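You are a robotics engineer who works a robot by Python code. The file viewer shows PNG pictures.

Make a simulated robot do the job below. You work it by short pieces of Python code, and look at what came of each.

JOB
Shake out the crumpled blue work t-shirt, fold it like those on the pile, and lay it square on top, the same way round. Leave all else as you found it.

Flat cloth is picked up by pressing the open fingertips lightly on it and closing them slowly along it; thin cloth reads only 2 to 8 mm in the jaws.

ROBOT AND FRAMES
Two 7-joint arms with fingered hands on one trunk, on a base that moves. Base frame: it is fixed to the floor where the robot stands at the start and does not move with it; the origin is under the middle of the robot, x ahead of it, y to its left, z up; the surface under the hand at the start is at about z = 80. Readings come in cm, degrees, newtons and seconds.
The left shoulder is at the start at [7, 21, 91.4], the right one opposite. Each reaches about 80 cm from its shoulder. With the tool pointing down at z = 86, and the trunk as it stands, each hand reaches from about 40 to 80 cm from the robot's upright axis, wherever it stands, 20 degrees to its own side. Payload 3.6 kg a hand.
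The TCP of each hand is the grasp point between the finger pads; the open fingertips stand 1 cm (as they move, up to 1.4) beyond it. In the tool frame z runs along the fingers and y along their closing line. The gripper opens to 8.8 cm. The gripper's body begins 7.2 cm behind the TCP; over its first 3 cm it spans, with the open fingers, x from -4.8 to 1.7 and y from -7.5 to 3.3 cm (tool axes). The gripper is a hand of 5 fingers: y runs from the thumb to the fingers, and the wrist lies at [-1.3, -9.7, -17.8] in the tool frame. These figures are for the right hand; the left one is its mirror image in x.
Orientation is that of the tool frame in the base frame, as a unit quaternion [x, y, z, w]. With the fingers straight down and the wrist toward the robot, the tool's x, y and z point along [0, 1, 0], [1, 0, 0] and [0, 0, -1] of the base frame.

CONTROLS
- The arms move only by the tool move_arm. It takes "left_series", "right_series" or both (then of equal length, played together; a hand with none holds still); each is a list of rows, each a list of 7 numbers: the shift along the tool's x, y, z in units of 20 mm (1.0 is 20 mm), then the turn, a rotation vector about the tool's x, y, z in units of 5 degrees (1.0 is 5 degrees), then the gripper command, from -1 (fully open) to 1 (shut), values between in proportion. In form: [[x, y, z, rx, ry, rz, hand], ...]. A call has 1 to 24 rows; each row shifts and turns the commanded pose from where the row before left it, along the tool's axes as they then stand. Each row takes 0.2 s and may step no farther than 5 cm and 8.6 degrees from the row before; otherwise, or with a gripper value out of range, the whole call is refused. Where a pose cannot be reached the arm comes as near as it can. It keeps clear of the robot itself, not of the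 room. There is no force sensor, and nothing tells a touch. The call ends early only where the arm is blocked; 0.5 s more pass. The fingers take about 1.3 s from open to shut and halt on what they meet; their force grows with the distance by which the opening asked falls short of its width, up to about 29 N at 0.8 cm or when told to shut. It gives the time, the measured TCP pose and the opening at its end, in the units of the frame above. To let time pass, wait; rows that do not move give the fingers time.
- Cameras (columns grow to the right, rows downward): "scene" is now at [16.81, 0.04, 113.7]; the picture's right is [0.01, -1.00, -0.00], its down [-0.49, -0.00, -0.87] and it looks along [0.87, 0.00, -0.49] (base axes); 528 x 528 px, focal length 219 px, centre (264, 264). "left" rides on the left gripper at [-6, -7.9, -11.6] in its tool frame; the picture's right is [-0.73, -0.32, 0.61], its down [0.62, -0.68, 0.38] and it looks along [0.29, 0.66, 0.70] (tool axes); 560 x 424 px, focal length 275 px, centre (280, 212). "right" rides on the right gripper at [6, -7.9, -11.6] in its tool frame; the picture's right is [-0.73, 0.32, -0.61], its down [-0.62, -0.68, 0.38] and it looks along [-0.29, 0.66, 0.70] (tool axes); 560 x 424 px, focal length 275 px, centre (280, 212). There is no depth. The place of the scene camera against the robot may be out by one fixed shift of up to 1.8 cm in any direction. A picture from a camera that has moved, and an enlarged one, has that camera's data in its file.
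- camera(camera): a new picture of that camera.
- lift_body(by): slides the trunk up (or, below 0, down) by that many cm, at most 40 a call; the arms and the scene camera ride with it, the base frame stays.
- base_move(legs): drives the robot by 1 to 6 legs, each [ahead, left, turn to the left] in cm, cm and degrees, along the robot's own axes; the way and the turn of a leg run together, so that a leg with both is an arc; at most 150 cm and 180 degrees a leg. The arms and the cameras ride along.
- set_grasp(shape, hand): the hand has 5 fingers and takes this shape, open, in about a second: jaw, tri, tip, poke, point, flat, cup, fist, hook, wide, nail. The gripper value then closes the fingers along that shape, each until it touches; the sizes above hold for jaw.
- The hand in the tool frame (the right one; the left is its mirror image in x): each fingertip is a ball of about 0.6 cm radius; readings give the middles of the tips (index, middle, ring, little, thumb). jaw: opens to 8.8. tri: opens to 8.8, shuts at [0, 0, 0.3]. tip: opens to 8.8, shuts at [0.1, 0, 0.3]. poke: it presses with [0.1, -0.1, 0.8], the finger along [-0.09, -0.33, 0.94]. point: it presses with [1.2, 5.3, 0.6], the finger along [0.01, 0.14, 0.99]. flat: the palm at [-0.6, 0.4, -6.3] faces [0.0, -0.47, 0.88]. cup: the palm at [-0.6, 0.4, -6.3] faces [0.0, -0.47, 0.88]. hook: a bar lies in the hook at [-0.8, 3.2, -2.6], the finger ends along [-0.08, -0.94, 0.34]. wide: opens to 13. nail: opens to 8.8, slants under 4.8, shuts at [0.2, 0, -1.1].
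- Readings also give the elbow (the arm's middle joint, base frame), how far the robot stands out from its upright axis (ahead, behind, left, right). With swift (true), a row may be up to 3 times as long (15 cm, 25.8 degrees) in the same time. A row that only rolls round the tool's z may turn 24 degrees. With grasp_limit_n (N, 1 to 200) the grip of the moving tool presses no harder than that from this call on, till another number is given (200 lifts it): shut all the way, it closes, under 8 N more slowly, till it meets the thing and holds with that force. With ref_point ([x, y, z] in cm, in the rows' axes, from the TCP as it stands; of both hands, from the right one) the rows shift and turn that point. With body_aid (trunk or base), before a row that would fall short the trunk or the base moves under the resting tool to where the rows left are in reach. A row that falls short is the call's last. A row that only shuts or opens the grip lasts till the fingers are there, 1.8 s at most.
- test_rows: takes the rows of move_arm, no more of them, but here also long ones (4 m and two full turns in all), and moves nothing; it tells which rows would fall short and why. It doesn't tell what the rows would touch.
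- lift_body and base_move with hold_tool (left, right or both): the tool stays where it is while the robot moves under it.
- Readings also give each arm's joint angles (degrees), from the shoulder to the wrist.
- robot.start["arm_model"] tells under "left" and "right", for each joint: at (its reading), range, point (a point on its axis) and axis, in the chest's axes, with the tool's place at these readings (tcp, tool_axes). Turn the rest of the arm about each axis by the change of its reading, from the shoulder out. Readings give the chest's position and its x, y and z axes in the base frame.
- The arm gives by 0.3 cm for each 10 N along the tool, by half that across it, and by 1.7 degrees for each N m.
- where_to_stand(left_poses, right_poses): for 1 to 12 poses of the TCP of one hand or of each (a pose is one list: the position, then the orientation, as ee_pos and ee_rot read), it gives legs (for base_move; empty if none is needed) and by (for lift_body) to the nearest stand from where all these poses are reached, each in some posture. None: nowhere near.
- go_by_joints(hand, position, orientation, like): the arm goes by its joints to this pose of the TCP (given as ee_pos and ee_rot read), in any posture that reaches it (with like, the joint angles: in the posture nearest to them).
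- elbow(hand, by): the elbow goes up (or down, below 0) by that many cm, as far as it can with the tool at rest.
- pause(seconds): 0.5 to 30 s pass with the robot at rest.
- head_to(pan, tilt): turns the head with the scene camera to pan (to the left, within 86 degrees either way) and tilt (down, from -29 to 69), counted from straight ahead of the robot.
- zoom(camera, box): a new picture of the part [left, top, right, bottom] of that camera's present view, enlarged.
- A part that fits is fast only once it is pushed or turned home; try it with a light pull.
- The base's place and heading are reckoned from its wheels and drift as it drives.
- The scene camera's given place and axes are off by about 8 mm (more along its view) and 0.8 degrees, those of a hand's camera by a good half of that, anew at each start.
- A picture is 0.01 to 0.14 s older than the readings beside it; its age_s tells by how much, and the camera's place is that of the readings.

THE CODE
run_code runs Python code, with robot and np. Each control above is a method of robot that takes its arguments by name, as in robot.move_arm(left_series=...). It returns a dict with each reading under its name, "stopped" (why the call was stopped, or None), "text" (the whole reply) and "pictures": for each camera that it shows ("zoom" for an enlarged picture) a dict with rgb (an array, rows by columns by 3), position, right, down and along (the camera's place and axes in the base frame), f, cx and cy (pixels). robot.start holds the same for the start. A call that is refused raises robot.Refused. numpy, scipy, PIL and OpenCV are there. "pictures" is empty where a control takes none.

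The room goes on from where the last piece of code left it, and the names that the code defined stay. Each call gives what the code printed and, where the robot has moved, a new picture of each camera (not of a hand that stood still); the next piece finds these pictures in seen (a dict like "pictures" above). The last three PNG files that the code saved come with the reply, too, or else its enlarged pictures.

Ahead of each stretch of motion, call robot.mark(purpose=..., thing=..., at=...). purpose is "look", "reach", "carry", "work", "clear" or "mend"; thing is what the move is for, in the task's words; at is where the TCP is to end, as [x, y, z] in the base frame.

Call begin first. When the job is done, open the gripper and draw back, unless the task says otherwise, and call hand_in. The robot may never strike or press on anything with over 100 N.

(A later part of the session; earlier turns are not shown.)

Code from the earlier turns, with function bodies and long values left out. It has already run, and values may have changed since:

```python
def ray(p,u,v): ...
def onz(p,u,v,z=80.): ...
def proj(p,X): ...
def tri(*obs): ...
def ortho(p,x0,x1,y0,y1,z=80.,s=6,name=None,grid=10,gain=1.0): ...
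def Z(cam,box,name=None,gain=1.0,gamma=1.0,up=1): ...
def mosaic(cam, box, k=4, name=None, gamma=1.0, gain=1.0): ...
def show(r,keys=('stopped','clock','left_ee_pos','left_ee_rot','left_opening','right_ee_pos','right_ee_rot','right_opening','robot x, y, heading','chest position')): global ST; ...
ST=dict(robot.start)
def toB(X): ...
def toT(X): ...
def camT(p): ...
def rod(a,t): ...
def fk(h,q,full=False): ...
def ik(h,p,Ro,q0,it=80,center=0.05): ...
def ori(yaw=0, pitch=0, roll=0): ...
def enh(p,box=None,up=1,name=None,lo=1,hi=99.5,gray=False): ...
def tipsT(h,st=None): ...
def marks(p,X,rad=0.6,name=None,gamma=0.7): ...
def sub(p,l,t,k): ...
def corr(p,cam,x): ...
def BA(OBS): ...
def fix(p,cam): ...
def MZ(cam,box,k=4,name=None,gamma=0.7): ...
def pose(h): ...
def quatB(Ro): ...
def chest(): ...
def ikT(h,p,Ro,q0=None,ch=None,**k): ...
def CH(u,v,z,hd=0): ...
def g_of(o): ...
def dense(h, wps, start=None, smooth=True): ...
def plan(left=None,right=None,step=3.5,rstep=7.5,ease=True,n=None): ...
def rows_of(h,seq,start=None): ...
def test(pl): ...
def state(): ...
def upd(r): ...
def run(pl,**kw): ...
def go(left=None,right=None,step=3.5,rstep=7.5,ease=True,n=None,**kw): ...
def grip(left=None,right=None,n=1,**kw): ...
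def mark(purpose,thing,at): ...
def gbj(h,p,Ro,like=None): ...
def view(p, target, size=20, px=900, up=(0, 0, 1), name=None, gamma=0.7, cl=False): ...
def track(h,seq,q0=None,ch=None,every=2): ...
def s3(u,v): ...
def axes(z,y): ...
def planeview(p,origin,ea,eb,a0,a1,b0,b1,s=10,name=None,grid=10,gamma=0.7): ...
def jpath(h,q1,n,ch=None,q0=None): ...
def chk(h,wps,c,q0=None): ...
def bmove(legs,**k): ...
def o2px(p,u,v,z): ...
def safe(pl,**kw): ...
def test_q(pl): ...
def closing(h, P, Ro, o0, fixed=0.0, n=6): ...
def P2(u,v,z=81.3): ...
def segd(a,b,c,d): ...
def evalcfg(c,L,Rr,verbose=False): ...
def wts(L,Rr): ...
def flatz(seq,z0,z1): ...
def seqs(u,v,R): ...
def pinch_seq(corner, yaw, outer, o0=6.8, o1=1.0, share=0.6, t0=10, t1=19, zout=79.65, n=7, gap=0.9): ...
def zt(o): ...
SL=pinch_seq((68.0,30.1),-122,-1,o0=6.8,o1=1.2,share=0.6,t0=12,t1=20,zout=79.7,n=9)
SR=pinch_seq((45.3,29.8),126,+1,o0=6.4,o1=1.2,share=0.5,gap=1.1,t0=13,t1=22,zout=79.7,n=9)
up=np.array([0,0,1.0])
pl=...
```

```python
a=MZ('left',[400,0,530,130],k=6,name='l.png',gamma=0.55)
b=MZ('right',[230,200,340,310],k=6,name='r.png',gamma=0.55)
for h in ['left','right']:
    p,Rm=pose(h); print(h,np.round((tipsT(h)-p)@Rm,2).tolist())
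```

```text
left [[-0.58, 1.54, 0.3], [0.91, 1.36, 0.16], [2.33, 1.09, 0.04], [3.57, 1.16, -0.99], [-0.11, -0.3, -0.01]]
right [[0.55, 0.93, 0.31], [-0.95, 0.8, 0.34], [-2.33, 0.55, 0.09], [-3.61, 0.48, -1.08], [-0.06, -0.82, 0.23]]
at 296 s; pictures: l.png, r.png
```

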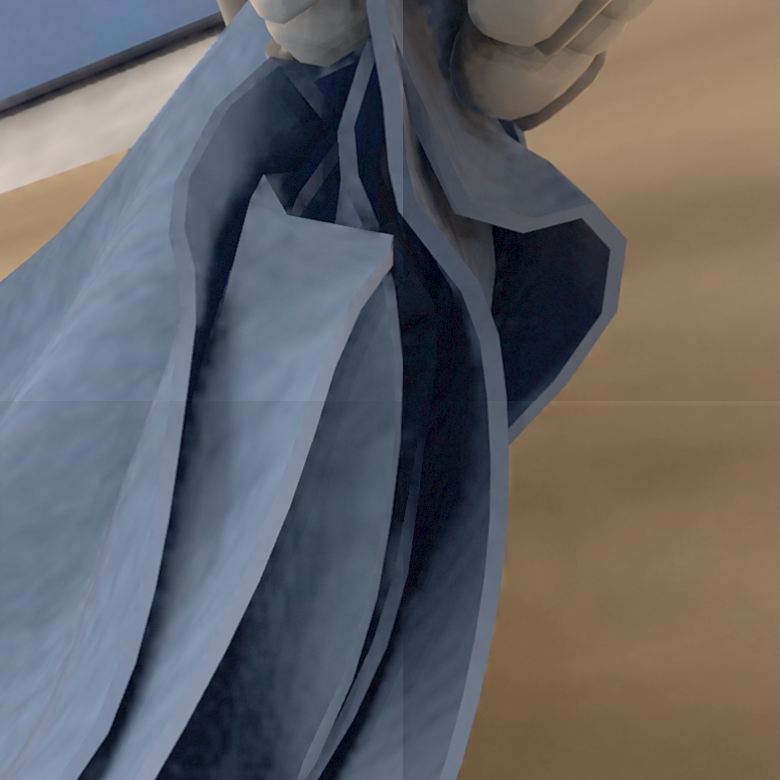

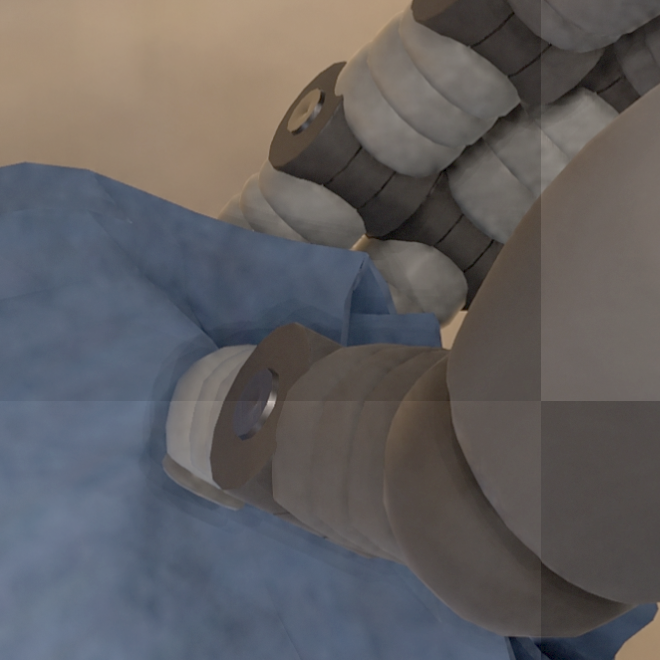

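```python
import io,contextlib,itertools
def ikpath(h,wps,c,q0=None):
    qs=[];es=[]
    for p,Rm in wps:
        r=ikT(h,np.array(p,float),Rm,q0=q0,ch=c); 
        q0=r[0]; qs.append(r[0]); es.append(r[1:])
    return qs,es
r=ikT('left',np.array([103.2,-70.2,87.5]),ori(-75,5,15),ch=CH(33,-62,116,-20)); print(r)
def LW(pe=5,ye=-72,ro=15): return [((101.5,-41,115),ori(-75,15,15)),((102.3,-55,104),ori(-73,10,15)),((103.2,-70.2,87.5),ori(ye,pe,ro))]
def RW(): return [((81.7,-42.2,117),ori(72,15,-10)),((82.6,-57,106),ori(68,20,-10)),((83.5,-73.7,87.5),ori(65,22,-10))]
for c in [(33,-62,116,-20),(33,-62,116,-25),(34,-58,116,-25),(34,-60,114,-25),(34,-58,116,-30)]:
    print(c); chk('left',LW(),CH(*c)); chk('right',RW(),CH(*c))
```

```text
(array([ 66.74,  31.02, -68.7 ,  61.53,  80.12, -45.21, -38.56]), np.float64(1.464821375527116e-14), np.float64(1.6756393568408612e-14))
(33, -62, 116, -20)
l (101.5, -41, 115) [100.  69. -77.  66. 122. -73. -64.] 0.0 0.0
l (102.3, -55, 104) [ 85.  59. -76.  80. 103. -53. -44.] 0.0 0.0
l (103.2, -70.2, 87.5) [ 71.  32. -77.  63.  81. -41. -31.] 0.0 0.0
r (81.7, -42.2, 117) [107. -23. -78.  59. 101. -50. -12.] 0.0 0.0
r (82.6, -57, 106) [ 89.   7. -82.  92.  85. -40.  -7.] 0.0 0.0
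r (83.5, -73.7, 87.5) [ 59.  27. -75.  89.  94. -36. -49.] 0.0 0.0
(33, -62, 116, -25)
l (101.5, -41, 115) [100.  77. -76.  70. 121. -74. -63.] 0.0 0.0
l (102.3, -55, 104) [ 84.  68. -75.  85. 104. -53. -43.] 0.0 0.0
l (103.2, -70.2, 87.5) [ 70.  42. -78.  70.  80. -40. -27.] 0.0 0.0
r (81.7, -42.2, 117) [121. -23. -95.  61. 129. -33. -19.] 2.0 5.1
r (82.6, -57, 106) [ 94.   1. -89.  86.  96. -34. -14.] 0.0 0.0
r (83.5, -73.7, 87.5) [ 60.  20. -76.  84.  97. -38. -53.] 0.0 0.0
(34, -58, 116, -25)
l (101.5, -41, 115) [ 99.  77. -76.  78. 119. -70. -56.] 0.0 0.0
l (102.3, -55, 104) [ 85.  65. -77.  88.  99. -51. -35.] 0.0 0.0
l (103.2, -70.2, 87.5) [ 71.  36. -79.  69.  75. -40. -21.] 0.0 0.0
r (81.7, -42.2, 117) [106. -20. -76.  65. 102. -51. -14.] 0.0 0.0
r (82.6, -57, 106) [ 86.   7. -80.  92.  90. -42. -15.] 0.0 0.0
r (83.5, -73.7, 87.5) [ 57.  25. -70.  85.  98. -43. -58.] 0.0 0.0
(34, -60, 114, -25)
l (101.5, -41, 115) [103.  77. -77.  74. 120. -74. -58.] 0.0 0.0
l (102.3, -55, 104) [ 88.  67. -77.  88. 102. -54. -37.] 0.0 0.0
l (103.2, -70.2, 87.5) [ 73.  41. -79.  73.  77. -41. -21.] 0.0 0.0
r (81.7, -42.2, 117) [121. -23. -90.  59. 128. -42. -22.] 0.1 0.3
r (82.6, -57, 106) [ 96.   5. -87.  90.  97. -36. -13.] 0.0 0.0
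r (83.5, -73.7, 87.5) [ 62.  24. -75.  88.  98. -39. -52.] 0.0 0.0
(34, -58, 116, -30)
l (101.5, -41, 115) [ 97.  85. -72.  81. 118. -71. -56.] 0.0 0.0
l (102.3, -55, 104) [ 83.  73. -75.  92.  99. -51. -34.] 0.0 0.0
l (103.2, -70.2, 87.5) [ 69.  45. -78.  75.  73. -39. -17.] 0.0 0.0
r (81.7, -42.2, 117) [120. -23. -92.  63. 131. -37. -26.] 0.7 1.7
r (82.6, -57, 106) [ 91.   1. -85.  87.  99. -38. -22.] 0.0 0.0
r (83.5, -73.7, 87.5) [ 58.  17. -72.  79. 101. -44. -62.] 0.0 0.0
at 296 s; pictures: none, as the robot has not moved
```

```python
pl=plan(left=[((66.5,22.5,99),ori(-104,9,3),1),((66.8,18,109),ori(-92,9,8),1),((67.2,16,117.5),ori(-84,12,12),1)],
        right=[((46.9,23,100),ori(108,-3,-2),1),((47.3,18.8,110.5),ori(95,6,-6),1),((47.8,17.2,119.5),ori(84,12,-10),1)],step=3.0)
print(len(pl['left']))
mark('carry','folded blue t-shirt',(47.8,17.2,119.5))
safe(pl,grasp_limit_n=16); state()
```

```text
13
left [ 67.19  15.73 117.28] z [ 0.22 -0.19 -0.96] y [ 0.06 -0.98  0.2 ] open 1.12 q [113, 57, -85, 115, 118, -56, -23] elbow [ 50.55  52.96 123.78]
right [ 47.9   17.04 119.65] z [ 0.19  0.18 -0.96] y [0.06 0.98 0.2 ] open 0.27 q [104, 18, -57, 130, 94, -68, 27] elbow [ 54.03 -21.8  124.73]
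chest [ 22.18  10.48 115.82] hd -6.0 t 299.6
at 300 s; pictures: scene, right, left
```

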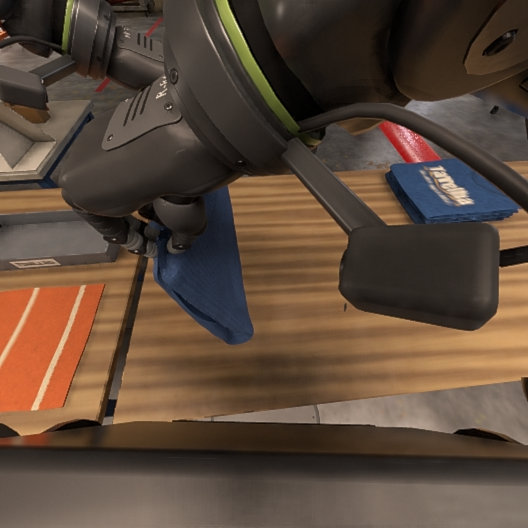

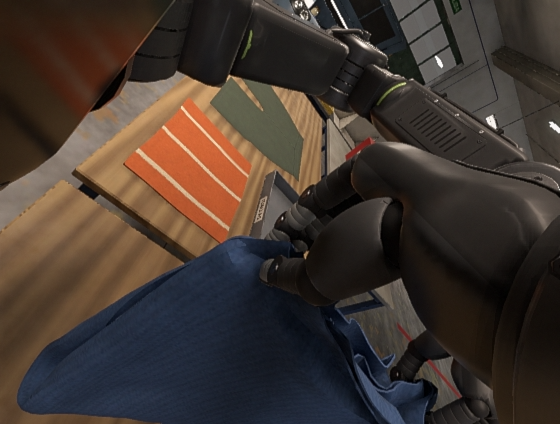

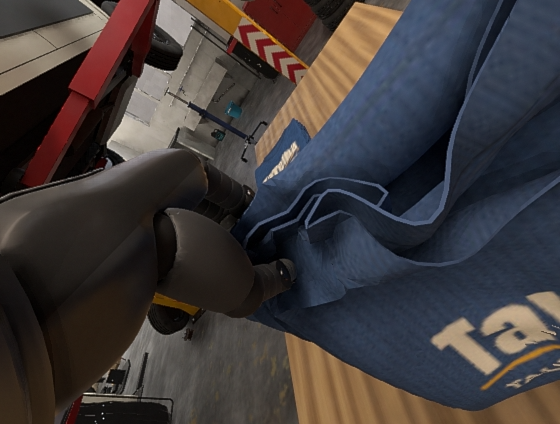

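```python
b=MZ('right',[230,200,340,310],k=6,name='r.png',gamma=0.55)
b2=MZ('right',[0,220,460,424],k=2,name='r2.png',gamma=0.6)
s=MZ('scene',[120,170,280,360],k=5,name='s.png')
for h in ['left','right']:
    p,Rm=pose(h); print(h,np.round((tipsT(h)-p)@Rm,2).tolist())
print(tri((s,(236-120)*5,(343-170)*5),(b2,22*2,(405-220)*2)))
```

```text
left [[-0.4, 1.33, 0.38], [0.9, 1.29, 0.2], [2.37, 1.0, 0.15], [3.6, 0.98, -1.03], [0.08, -0.45, -0.0]]
right [[0.52, 0.93, 0.45], [-0.9, 0.8, 0.44], [-2.36, 0.47, 0.23], [-3.61, 0.34, -0.94], [-0.16, -0.85, 0.23]]
(array([ 75.85,  25.18, -34.66]), [1.66, 1.66])
at 300 s; pictures: r.png, r2.png, s.png
```

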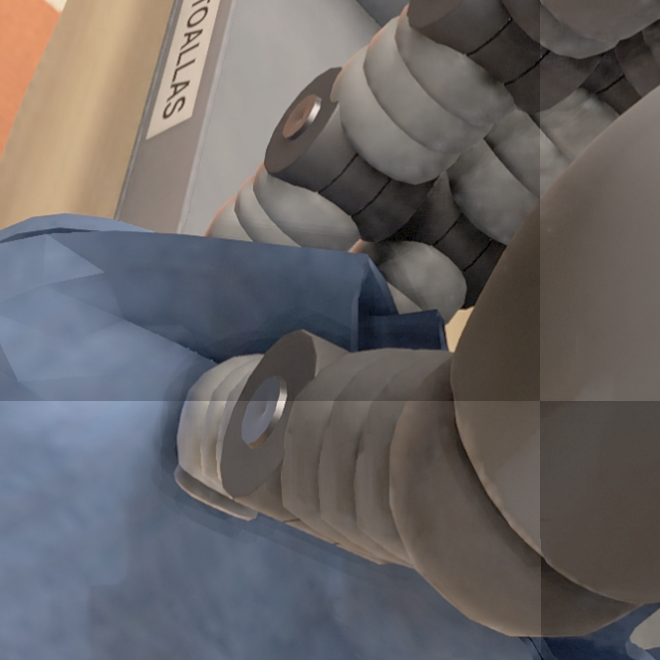

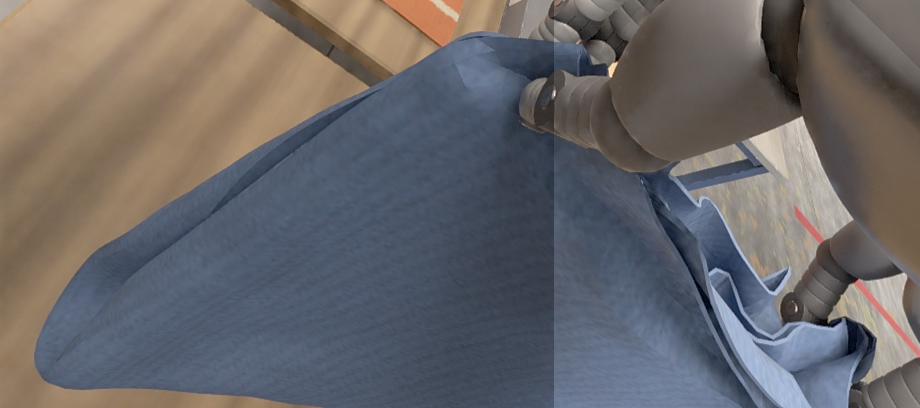

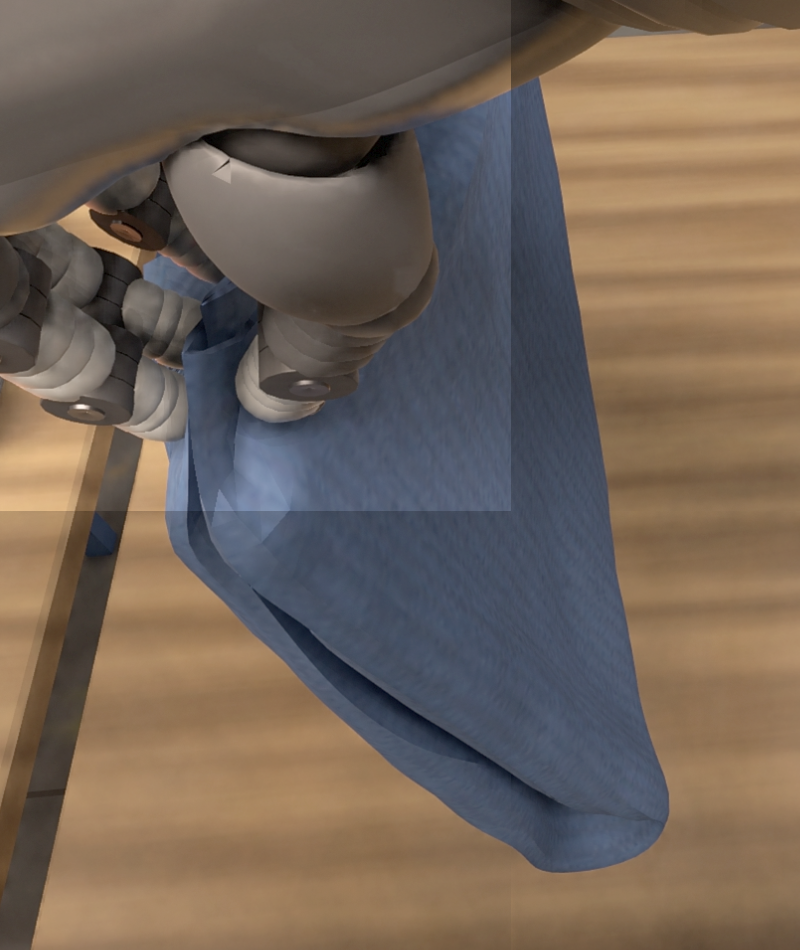

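```python
for z in (86,88,90,92): print(z,onz(s,610,860,z),onz(b2,42,378,z))
def leg_to(u,v,hd):
    c=chest(); 
    return c
print(chest())
print({k:ST[k] for k in ST if 'base' in k.lower() or 'stand' in k.lower()})
```

```text
86 [47.72 13.9  86.  ] [48.84 11.31 86.  ]
88 [47.25 13.76 88.  ] [48.39 11.13 88.  ]
90 [46.77 13.62 90.  ] [47.94 10.94 90.  ]
92 [46.29 13.48 92.  ] [47.48 10.76 92.  ]
(array([ 22.18,  10.48, 115.82]), array([[ 1. ,  0.1,  0. ],
       [-0.1,  1. ,  0. ],
       [-0. , -0. ,  1. ]]))
{'stands out': [49.0, 26.7, 52.1, 35.8]}
at 300 s; pictures: none, as the robot has not moved
```

```python
mark('carry','folded blue t-shirt',(60,-57,119.5))
bmove([[27.0,-63.0,-15.5]]); state()
for c in ['scene','left','right']:
    r=robot.camera(camera=c); p=fix(r['pictures'][c],c); globals()['P_'+c]=p
ortho(P_scene,70,116,-86,-34,z=85.3,s=18,name='s.png',gain=1.4,grid=5)
```

```text
base [ 33.71 -58.75] dt 5.1 
left [ 78.47 -66.27 117.39] z [ 0.16 -0.24 -0.96] y [-0.22 -0.95  0.2 ] open 1.12 q [113, 57, -85, 115, 118, -56, -23] elbow [ 72.96 -25.6  123.66]
right [ 60.34 -59.64 119.49] z [ 0.23  0.13 -0.96] y [0.33 0.92 0.21] open 0.26 q [104, 19, -57, 130, 94, -67, 27] elbow [ 55.39 -98.71 124.78]
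chest [ 33.84 -58.8  115.86] hd -22.2 t 304.7
at 305 s; pictures: scene, right, left, s.png
```

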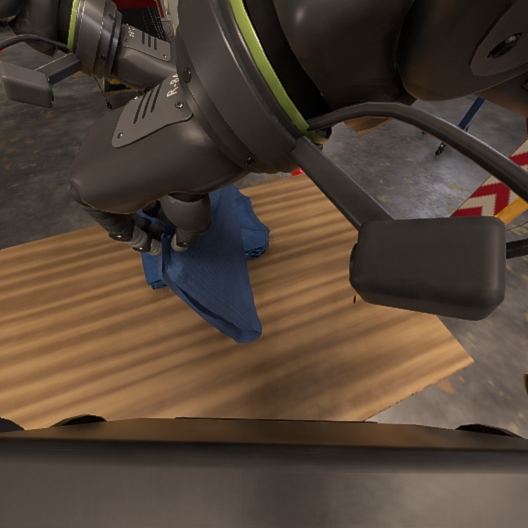

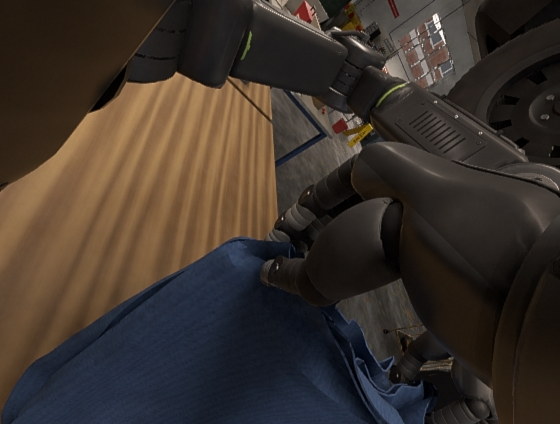

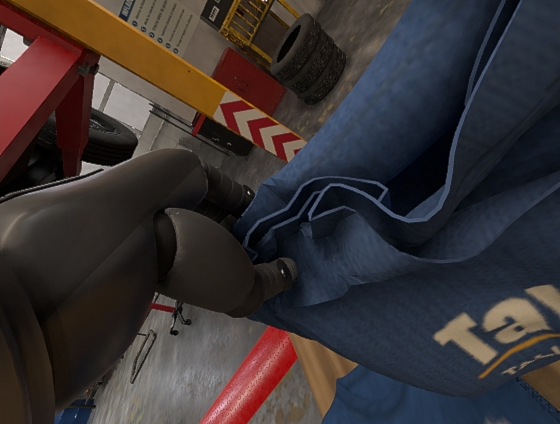

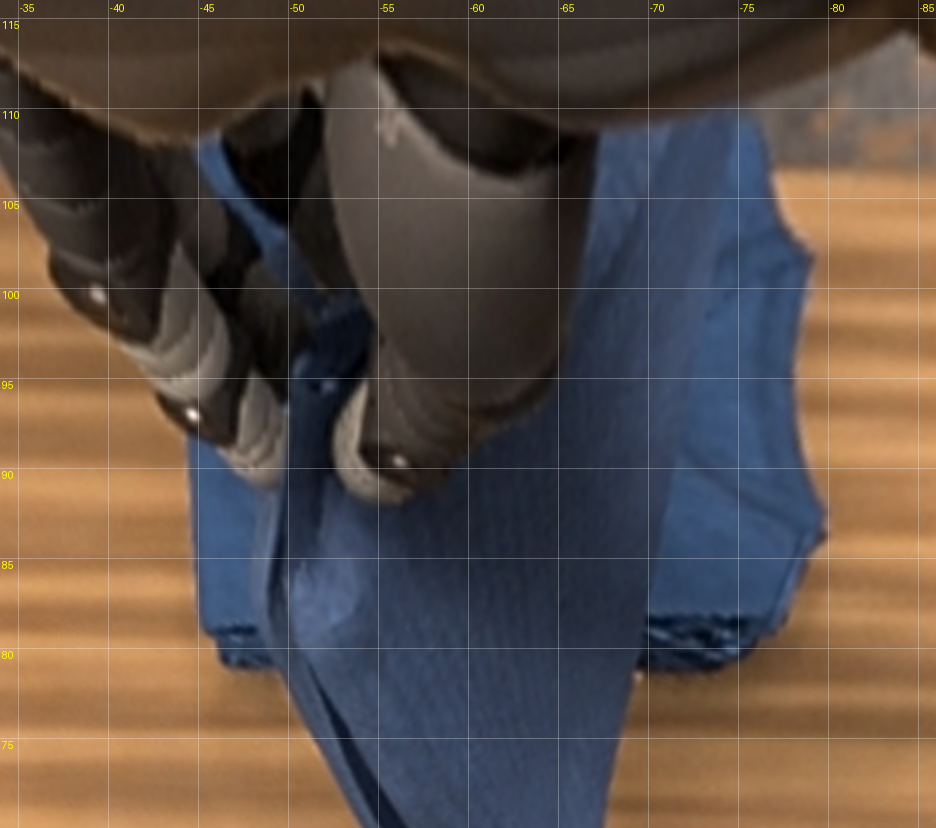

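```python
s=MZ('scene',[130,185,290,305],k=6,name='s.png')
ortho(s,74,112,-84,-38,z=85.3,s=22,name='o.png',gain=1.6,grid=2)
```

```text
at 306 s; pictures: s.png, o.png
```

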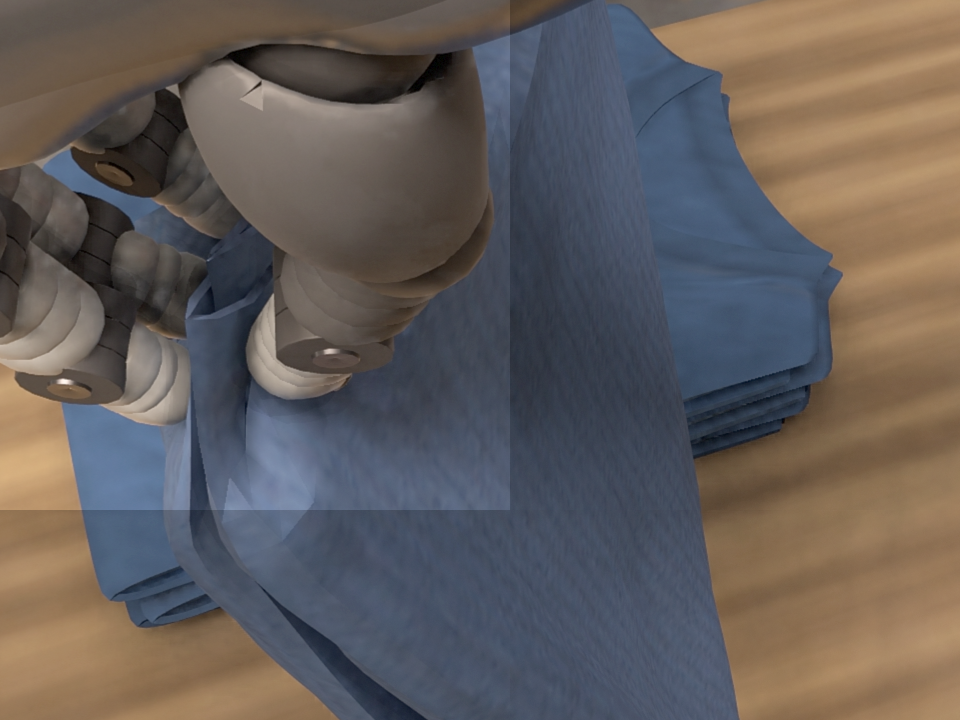

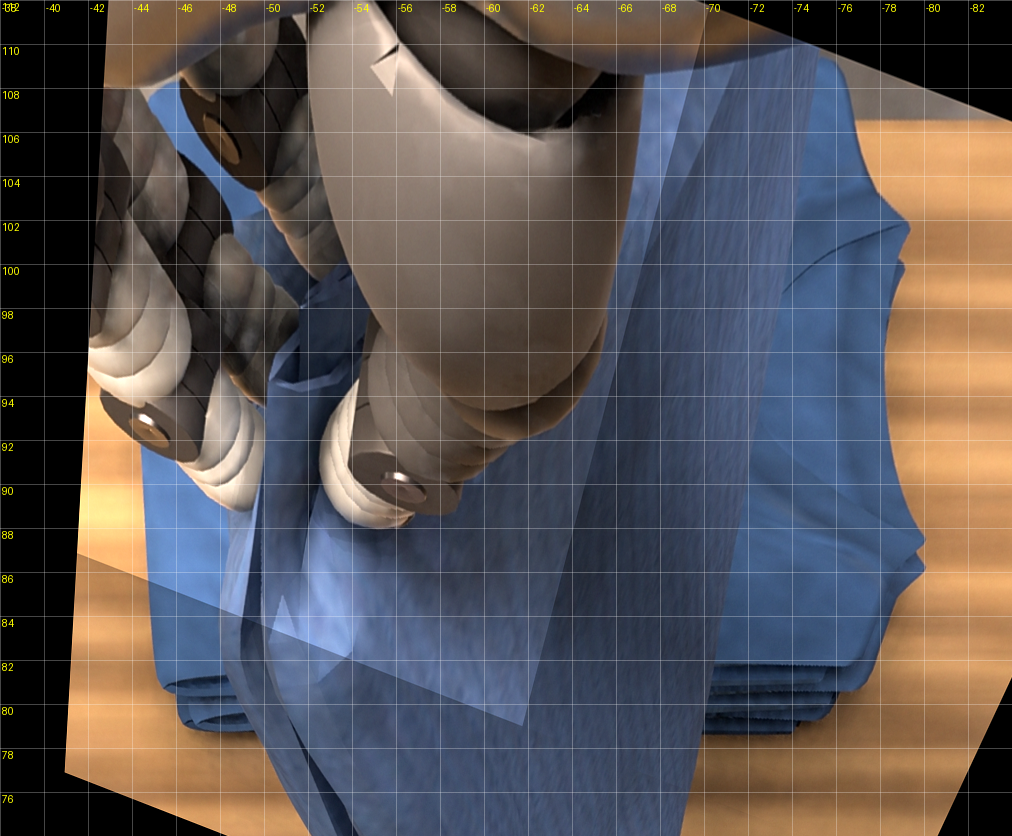

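```python
c=CH(33.84,-58.8,115.86,-22.2)
chk('left',[((103.9,-43,117.3),ori(-75,15,15)),((104,-48,111),ori(-74,12,15)),((104.3,-58,103),ori(-73,5,15)),((104.7,-72.6,87.5),ori(-72,-5,15)),((104.7,-72.6,87.5),ori(-72,-12,15)),((104.7,-78,87),ori(-72,0,15))],c)
chk('right',[((84.1,-43.5,119.5),ori(72,15,-10)),((84.3,-49,113),ori(70,18,-10)),((84.6,-60,104),ori(68,20,-10)),((85,-75.5,87.5),ori(65,25,-10)),((85,-81,87),ori(65,20,-10))],c)
pl=plan(left=[((93,-53,118.3),ori(-86,14,14),1),((103.7,-43.0,117.5),ori(-76,15,15),1)],right=[((73.6,-50,120.5),ori(71,14,-10),1),((84.0,-43.5,119.7),ori(72,15,-10),1)],step=3.0)
print(len(pl['left'])); print([round(float(np.linalg.norm(a[0]-b[0])),1) for a,b in zip(pl['left'],pl['right'])])
r=test(pl)
```

```text
l (103.9, -43, 117.3) [104.  65. -79.  65. 120. -72. -58.] 0.0 0.0
l (104, -48, 111) [ 94.  64. -76.  75. 111. -63. -50.] 0.0 0.0
l (104.3, -58, 103) [ 87.  52. -79.  77.  95. -55. -34.] 0.0 0.0
l (104.7, -72.6, 87.5) [ 76.  20. -81.  48.  77. -49. -27.] 0.0 0.0
l (104.7, -72.6, 87.5) [ 77.  13. -80.  38.  75. -56. -28.] 0.0 0.0
l (104.7, -78, 87) [ 73.  10. -72.  35.  74. -46. -34.] 0.0 0.0
r (84.1, -43.5, 119.5) [108. -20. -75.  56. 106. -54. -20.] 0.0 0.0
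r (84.3, -49, 113) [ 97.  -7. -78.  76.  96. -47. -14.] 0.0 0.0
r (84.6, -60, 104) [ 82.  12. -77.  90.  90. -44. -21.] 0.0 0.0
r (85, -75.5, 87.5) [ 53.  26. -63.  82. 102. -45. -64.] 0.0 0.0
r (85, -81, 87) [ 53.  29. -60.  79. 101. -52. -66.] 0.0 0.0
13
[19.5, 19.5, 19.6, 19.6, 19.7, 19.7, 19.7, 19.8, 19.8, 19.8, 19.8, 19.8, 19.8]
test: 13 rows; every row is in reach
left fingertips at the last pose, as now bent (base frame): [[110.2, -24.4, 117.3], [111.2, -23.8, 117.7], [112.3, -22.8, 118.2], [113.1, -22.3, 119.6], [109.8, -22.6, 117.4]]
right fingertips at the last pose, as now bent (base frame): [[90.2, -26.1, 119.6], [91.6, -26.3, 119.8], [93.0, -26.8, 120.2], [93.9, -27.5, 121.5], [90.7, -27.8, 119.5]]
at 306 s; pictures: scene
```

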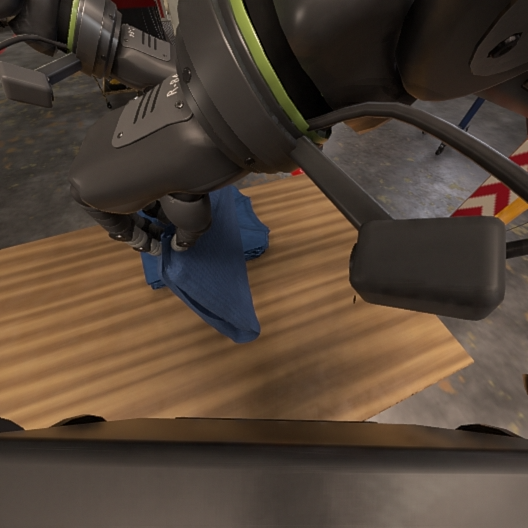

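```python
mark('carry','folded blue t-shirt',(84,-43.5,119.7))
run(pl,grasp_limit_n=16); state()
for c in ['scene','left','right']:
    r=robot.camera(camera=c); p=fix(r['pictures'][c],c); globals()['P_'+c]=p
s=MZ('scene',[110,170,290,305],k=6,name='s.png')
ortho(s,74,112,-84,-34,z=85.3,s=20,name='o.png',gain=1.6,grid=2)
```

```text
left [103.81 -42.89 117.29] z [ 0.3  -0.19 -0.93] y [ 0.17 -0.95  0.25] open 1.11 q [108, 65, -85, 65, 122, -71, -60] elbow [ 71.57 -22.69 121.05]
right [ 83.99 -43.42 119.69] z [ 0.24  0.19 -0.95] y [0.26 0.93 0.25] open 0.26 q [113, -18, -80, 57, 114, -50, -21] elbow [ 60.68 -78.7  127.46]
chest [ 33.92 -58.65 115.88] hd -22.2 t 309.4
at 310 s; pictures: scene, right, left, s.png, o.png
```

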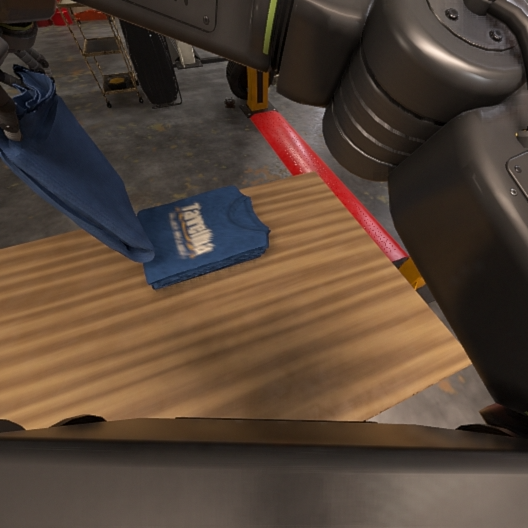

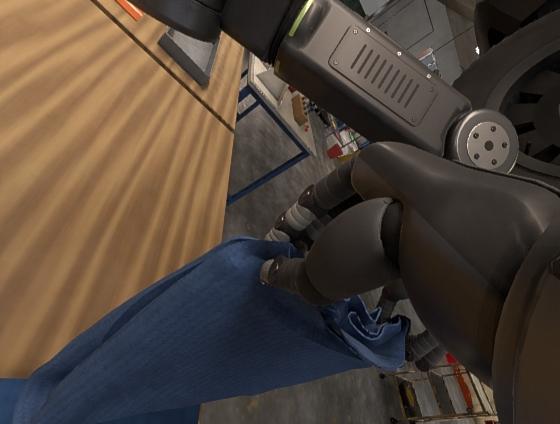

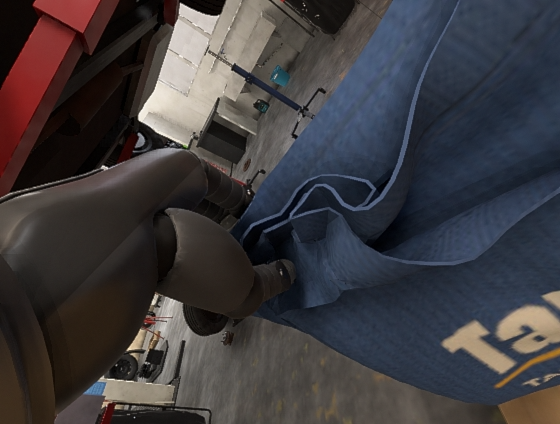

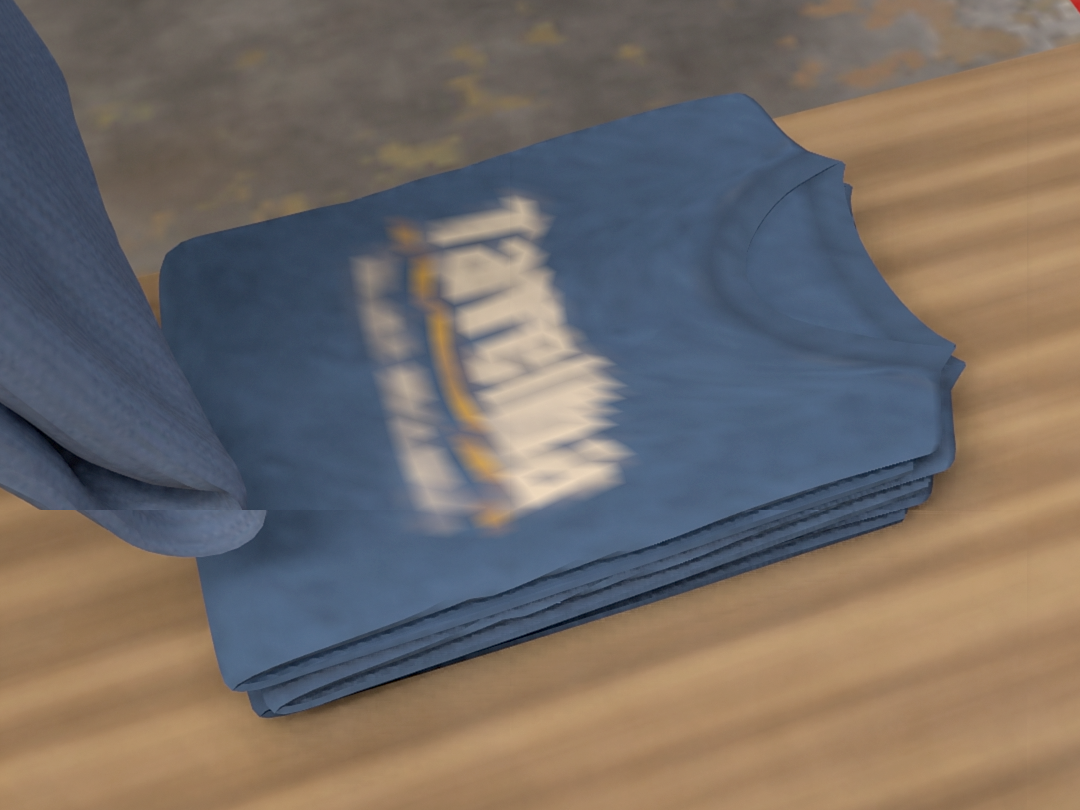

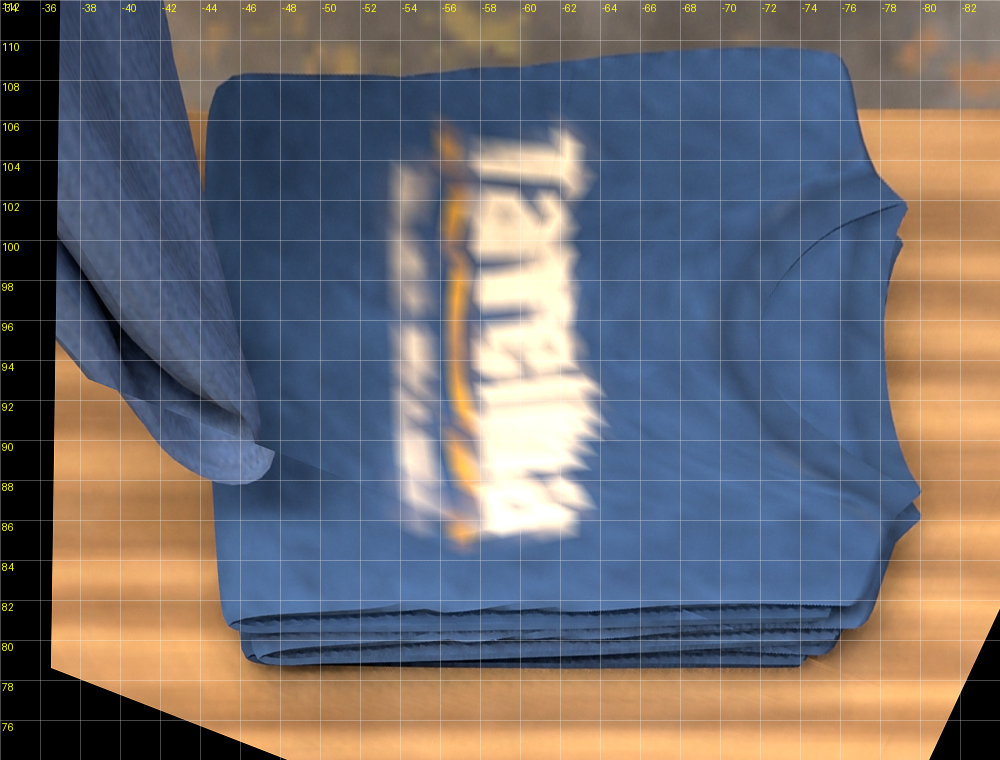

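```python
b=MZ('right',[0,300,240,424],k=4,name='r.png')
s=MZ('scene',[110,170,290,305],k=6,name='s.png')
print('table far edge right cam',onz(P_right,225,220,80.2),onz(P_right,205,370,80.2),onz(P_right,238,100,80.2))
print('table far edge scene',onz(P_scene,50,237,80.2),onz(P_scene,300,175,80.2))
ortho(b,76,116,-54,-30,z=85.3,s=22,name='o.png',gain=1.6,grid=2)
print(P_scene['position'],P_right['position'])
```

```text
table far edge right cam [112.32  -2.21  80.2 ] [112.15 -39.41  80.2 ] [110.99  64.49  80.2 ]
table far edge scene [112.5  -16.87  80.2 ] [ 112.57 -103.43   80.2 ]
[ 47.64 -62.4  133.55] [ 73.71 -51.44 127.95]
at 310 s; pictures: r.png, s.png, o.png
```

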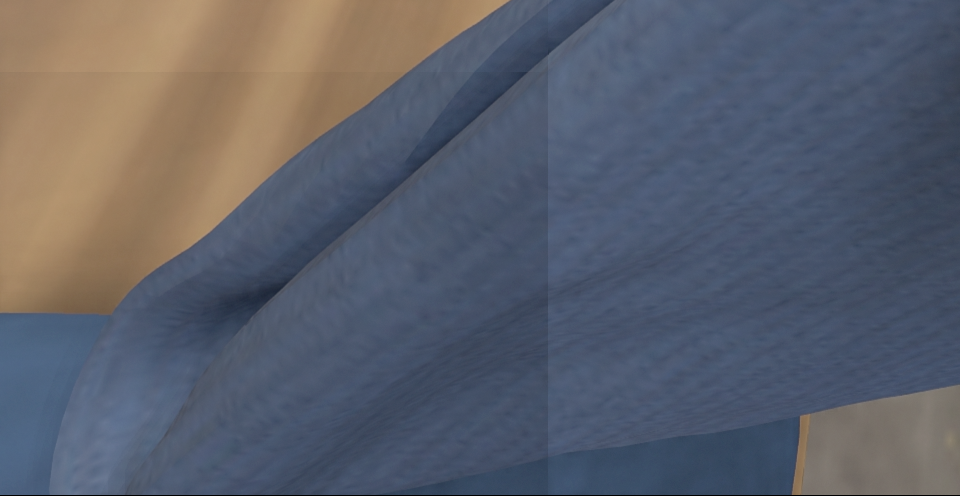

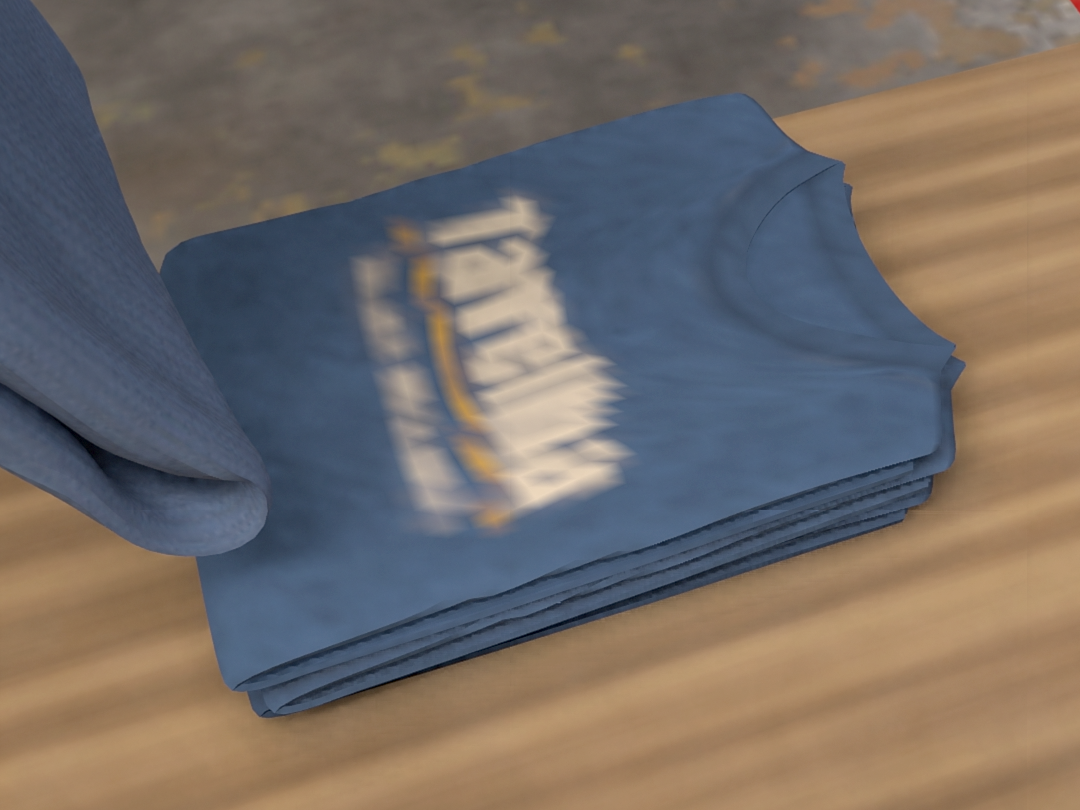

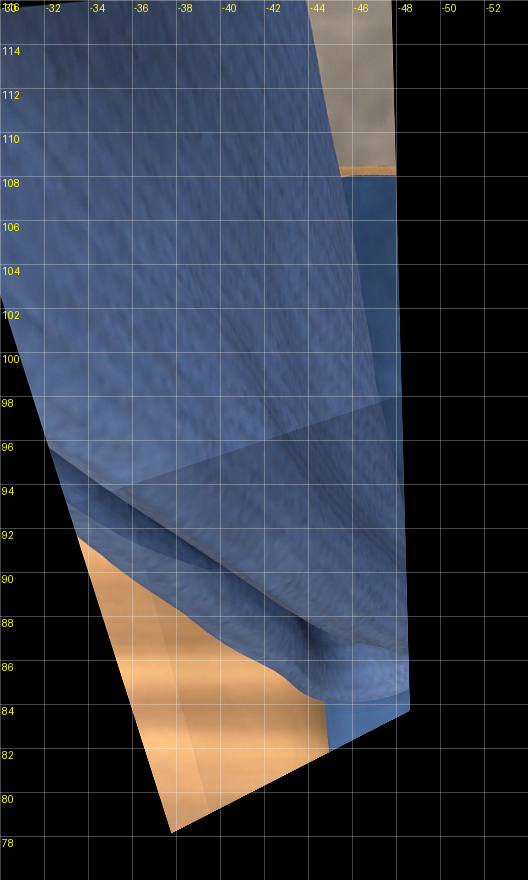

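```python
import time
for k in range(3):
    r=robot.camera(camera='scene'); p=fix(r['pictures']['scene'],'scene')
    rgb=p['rgb'].astype(int); m=(rgb[...,2]>rgb[...,0]+15)
    time.sleep(0.35)
s=MZ('scene',[0,50,180,290],k=4,name='s.png')
b=MZ('right',[0,220,460,424],k=2,name='r.png')
a=MZ('left',[230,150,560,424],k=3,name='l.png')
```

```text
at 310 s; pictures: s.png, r.png, l.png
```

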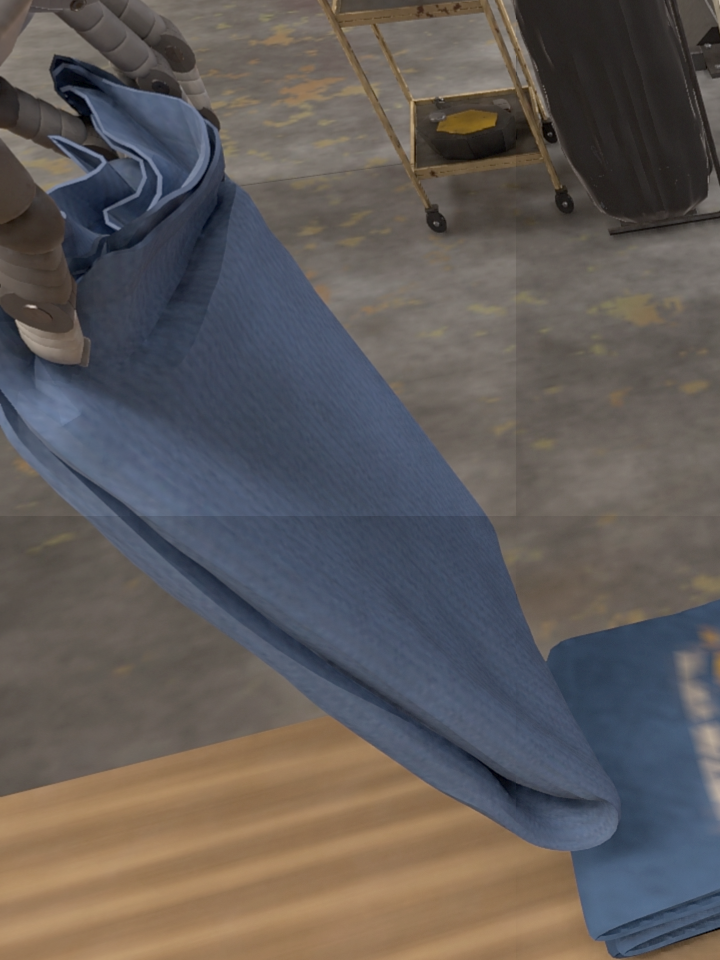

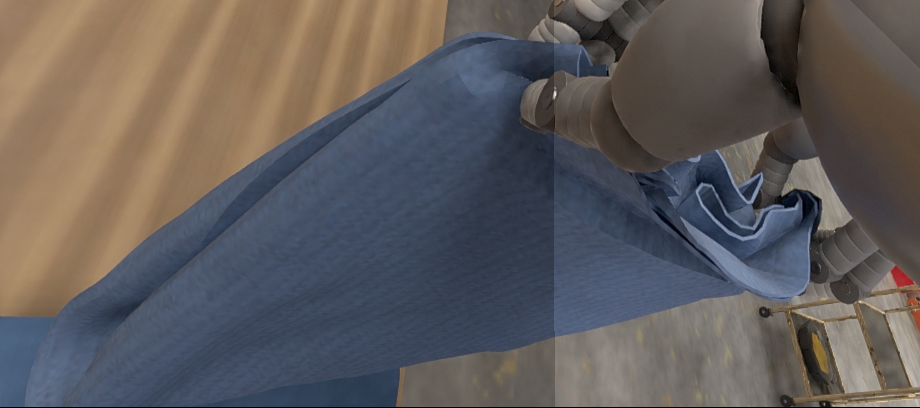

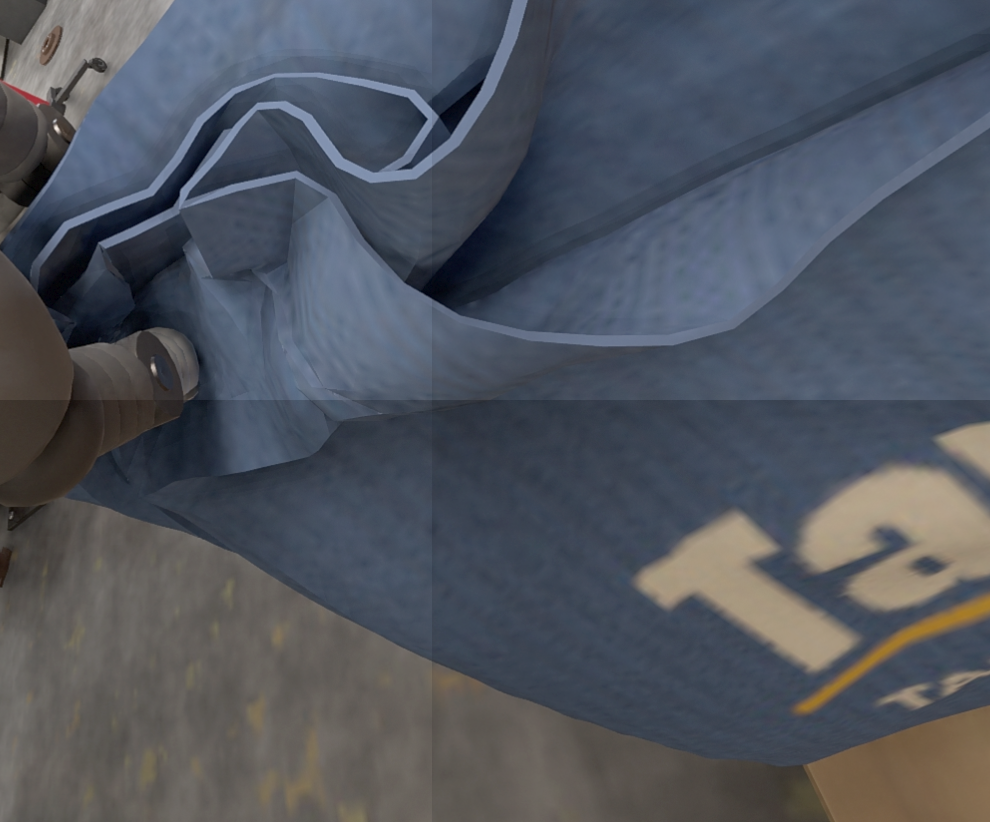

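```python
for z in (88,89,90,91,92,93): print(z,'far',onz(s,497,535,z),'near tip',onz(s,618,822,z),'near low',onz(s,570,850,z),'r',onz(b,25,400,z),onz(b,58,320,z))
```

```text
88 far [119.06 -42.82  88.  ] near tip [ 86.93 -48.57  88.  ] near low [ 85.83 -45.58  88.  ] r [ 83.86 -48.52  88.  ] [ 83.63 -45.26  88.  ]
89 far [117.49 -43.25  89.  ] near tip [ 86.06 -48.88  89.  ] near low [ 84.99 -45.95  89.  ] r [ 83.61 -48.59  89.  ] [ 83.38 -45.42  89.  ]
90 far [115.93 -43.68  90.  ] near tip [ 85.2  -49.18  90.  ] near low [ 84.15 -46.32  90.  ] r [ 83.35 -48.66  90.  ] [ 83.13 -45.57  90.  ]
91 far [114.36 -44.11  91.  ] near tip [ 84.34 -49.48  91.  ] near low [ 83.32 -46.69  91.  ] r [ 83.1  -48.74  91.  ] [ 82.88 -45.73  91.  ]
92 far [112.79 -44.54  92.  ] near tip [ 83.48 -49.79  92.  ] near low [ 82.48 -47.06  92.  ] r [ 82.85 -48.81  92.  ] [ 82.63 -45.88  92.  ]
93 far [111.22 -44.97  93.  ] near tip [ 82.61 -50.09  93.  ] near low [ 81.64 -47.43  93.  ] r [ 82.59 -48.88  93.  ] [ 82.38 -46.04  93.  ]
at 310 s; pictures: none, as the robot has not moved
```

```python
print(a['position'])
for z in (88,90,92,95,98): print(z,onz(a,790,766,z),onz(a,989,708,z))
c=CH(33.92,-58.65,115.88,-22.2)
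chk('right',[((84,-38,117),ori(66,24,-10)),((84,-37.5,111.5),ori(66,26,-10)),((84,-36.5,111.5),ori(64,28,-10))],c,q0=ST['right joints'] if 'right joints' in ST else None)
chk('left',[((104.5,-38,115),ori(-76,14,15)),((104.5,-37.5,109),ori(-76,12,15)),((104.5,-36.5,109),ori(-76,8,15))],c)
```

```text
[ 93.42 -34.62 124.77]
88 [109.76 -39.19  88.  ] [103.55 -39.73  88.  ]
90 [108.87 -38.94  90.  ] [103.   -39.45  90.  ]
92 [107.98 -38.69  92.  ] [102.45 -39.17  92.  ]
95 [106.65 -38.32  95.  ] [101.62 -38.75  95.  ]
98 [105.32 -37.94  98.  ] [100.79 -38.34  98.  ]
r (84, -38, 117) [106. -23. -81.  62.  97. -38.  -5.] 0.0 0.0
r (84, -37.5, 111.5) [ 98. -22. -84.  67.  85. -33.   0.] 0.0 0.0
r (84, -36.5, 111.5) [ 98. -23. -84.  67.  79. -31.   7.] 0.0 0.0
l (104.5, -38, 115) [102.  67. -80.  59. 122. -76. -67.] 0.0 0.0
l (104.5, -37.5, 109) [ 91.  70. -74.  64. 121. -70. -69.] 0.0 0.0
l (104.5, -36.5, 109) [ 94.  70. -77.  64. 117. -72. -67.] 0.0 0.0
at 310 s; pictures: none, as the robot has not moved
```

```python
pl=plan(left=[((104.0,-41,116),ori(-76,14,15),1),((104.0,-40,109.5),ori(-76,12,15),1),((104.1,-45,109),ori(-76,10,15),1),((104.2,-51.3,108.6),ori(-75,8,15),1),((104.5,-57.6,104.8),ori(-74,4,15),1),((104.8,-62.8,100.2),ori(-73,0,15),1)],
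        right=[((83.7,-38.0,118),ori(66,23,-10),1),((83.5,-36.8,111.5),ori(65,27,-10),1),((83.5,-44,111),ori(66,25,-10),1),((83.6,-52,110.6),ori(67,24,-10),1),((83.9,-59.3,106.3),ori(67,24,-10),1),((84.2,-65,101.3),ori(67,24,-10),1)],step=2.2)
print(len(pl['left'])); print([round(float(np.linalg.norm(a[0]-b[0])),1) for a,b in zip(pl['left'],pl['right'])])
r=test(pl)
```

```text
21
[20.1, 20.3, 20.6, 20.7, 20.8, 20.8, 20.8, 20.7, 20.7, 20.7, 20.7, 20.7, 20.7, 20.7, 20.7, 20.7, 20.7, 20.7, 20.7, 20.7, 20.7]
test: 21 rows; right hand would fall short: row 3 (row 3: the arm would meet the robot's body; short by 2.2 cm and 4.0 degrees; another posture of the arm reaches the last pose; with body_aid the robot looks for a place from which the rows are in reach)
left fingertips at the last pose, as now bent (base frame): [[115.1, -43.7, 99.9], [116.1, -43.0, 100.4], [117.2, -42.0, 100.9], [118.0, -41.7, 102.3], [114.6, -41.9, 100.4]]
right fingertips at the last pose, as now bent (base frame): [[94.5, -47.2, 101.2], [95.9, -47.5, 101.5], [97.2, -48.2, 101.8], [98.1, -49.0, 103.0], [94.8, -48.8, 100.9]]
at 310 s; pictures: scene
```

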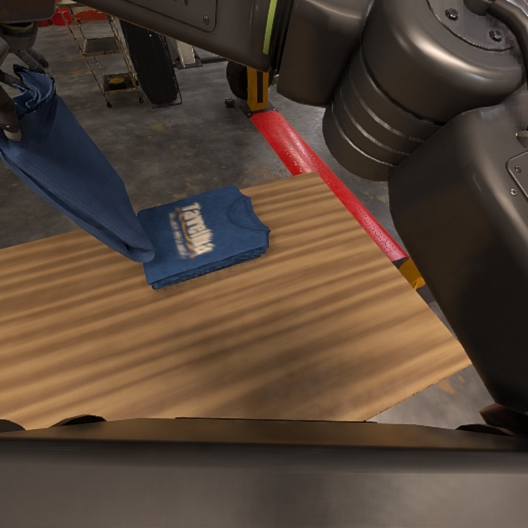

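```python
def mk(r1,r2,o1,o2):
    return plan(left=[((104.0,-41.5,116),ori(-76,14,15),1),((104.0,-40.5,109.5),ori(-76,12,15),1),((104.1,-45,109),ori(-76,10,15),1),((104.2,-51.3,108.6),ori(-75,8,15),1),((104.5,-57.6,104.8),ori(-74,4,15),1),((104.8,-62.8,100.2),ori(-73,0,15),1)],
        right=[(r1,ori(*o1),1),(r2,ori(*o2),1),((83.5,-44,111),ori(66,24,-12),1),((83.6,-52,110.6),ori(67,24,-10),1),((83.9,-59.3,106.3),ori(67,24,-10),1),((84.2,-65,101.3),ori(67,24,-10),1)],step=2.2)
for args in [((83.7,-40,117),(83.5,-37.5,111.5),(68,24,-14),(66,30,-15)),((83.7,-40,117),(83.5,-37.5,111.5),(72,26,-10),(72,34,-10)),((83.7,-40.5,117),(83.5,-38.5,111.5),(66,22,-16),(62,26,-20))]:
    pl=mk(*args); 
    with contextlib.redirect_stdout(io.StringIO()) as f: r=test(pl)
    print(args,f.getvalue().split('\n')[0])
```

```text
((83.7, -40, 117), (83.5, -37.5, 111.5), (68, 24, -14), (66, 30, -15)) test: 21 rows; every row is in reach
((83.7, -40, 117), (83.5, -37.5, 111.5), (72, 26, -10), (72, 34, -10)) test: 21 rows; every row is in reach
((83.7, -40.5, 117), (83.5, -38.5, 111.5), (66, 22, -16), (62, 26, -20)) test: 20 rows; every row is in reach
at 310 s; pictures: scene
```

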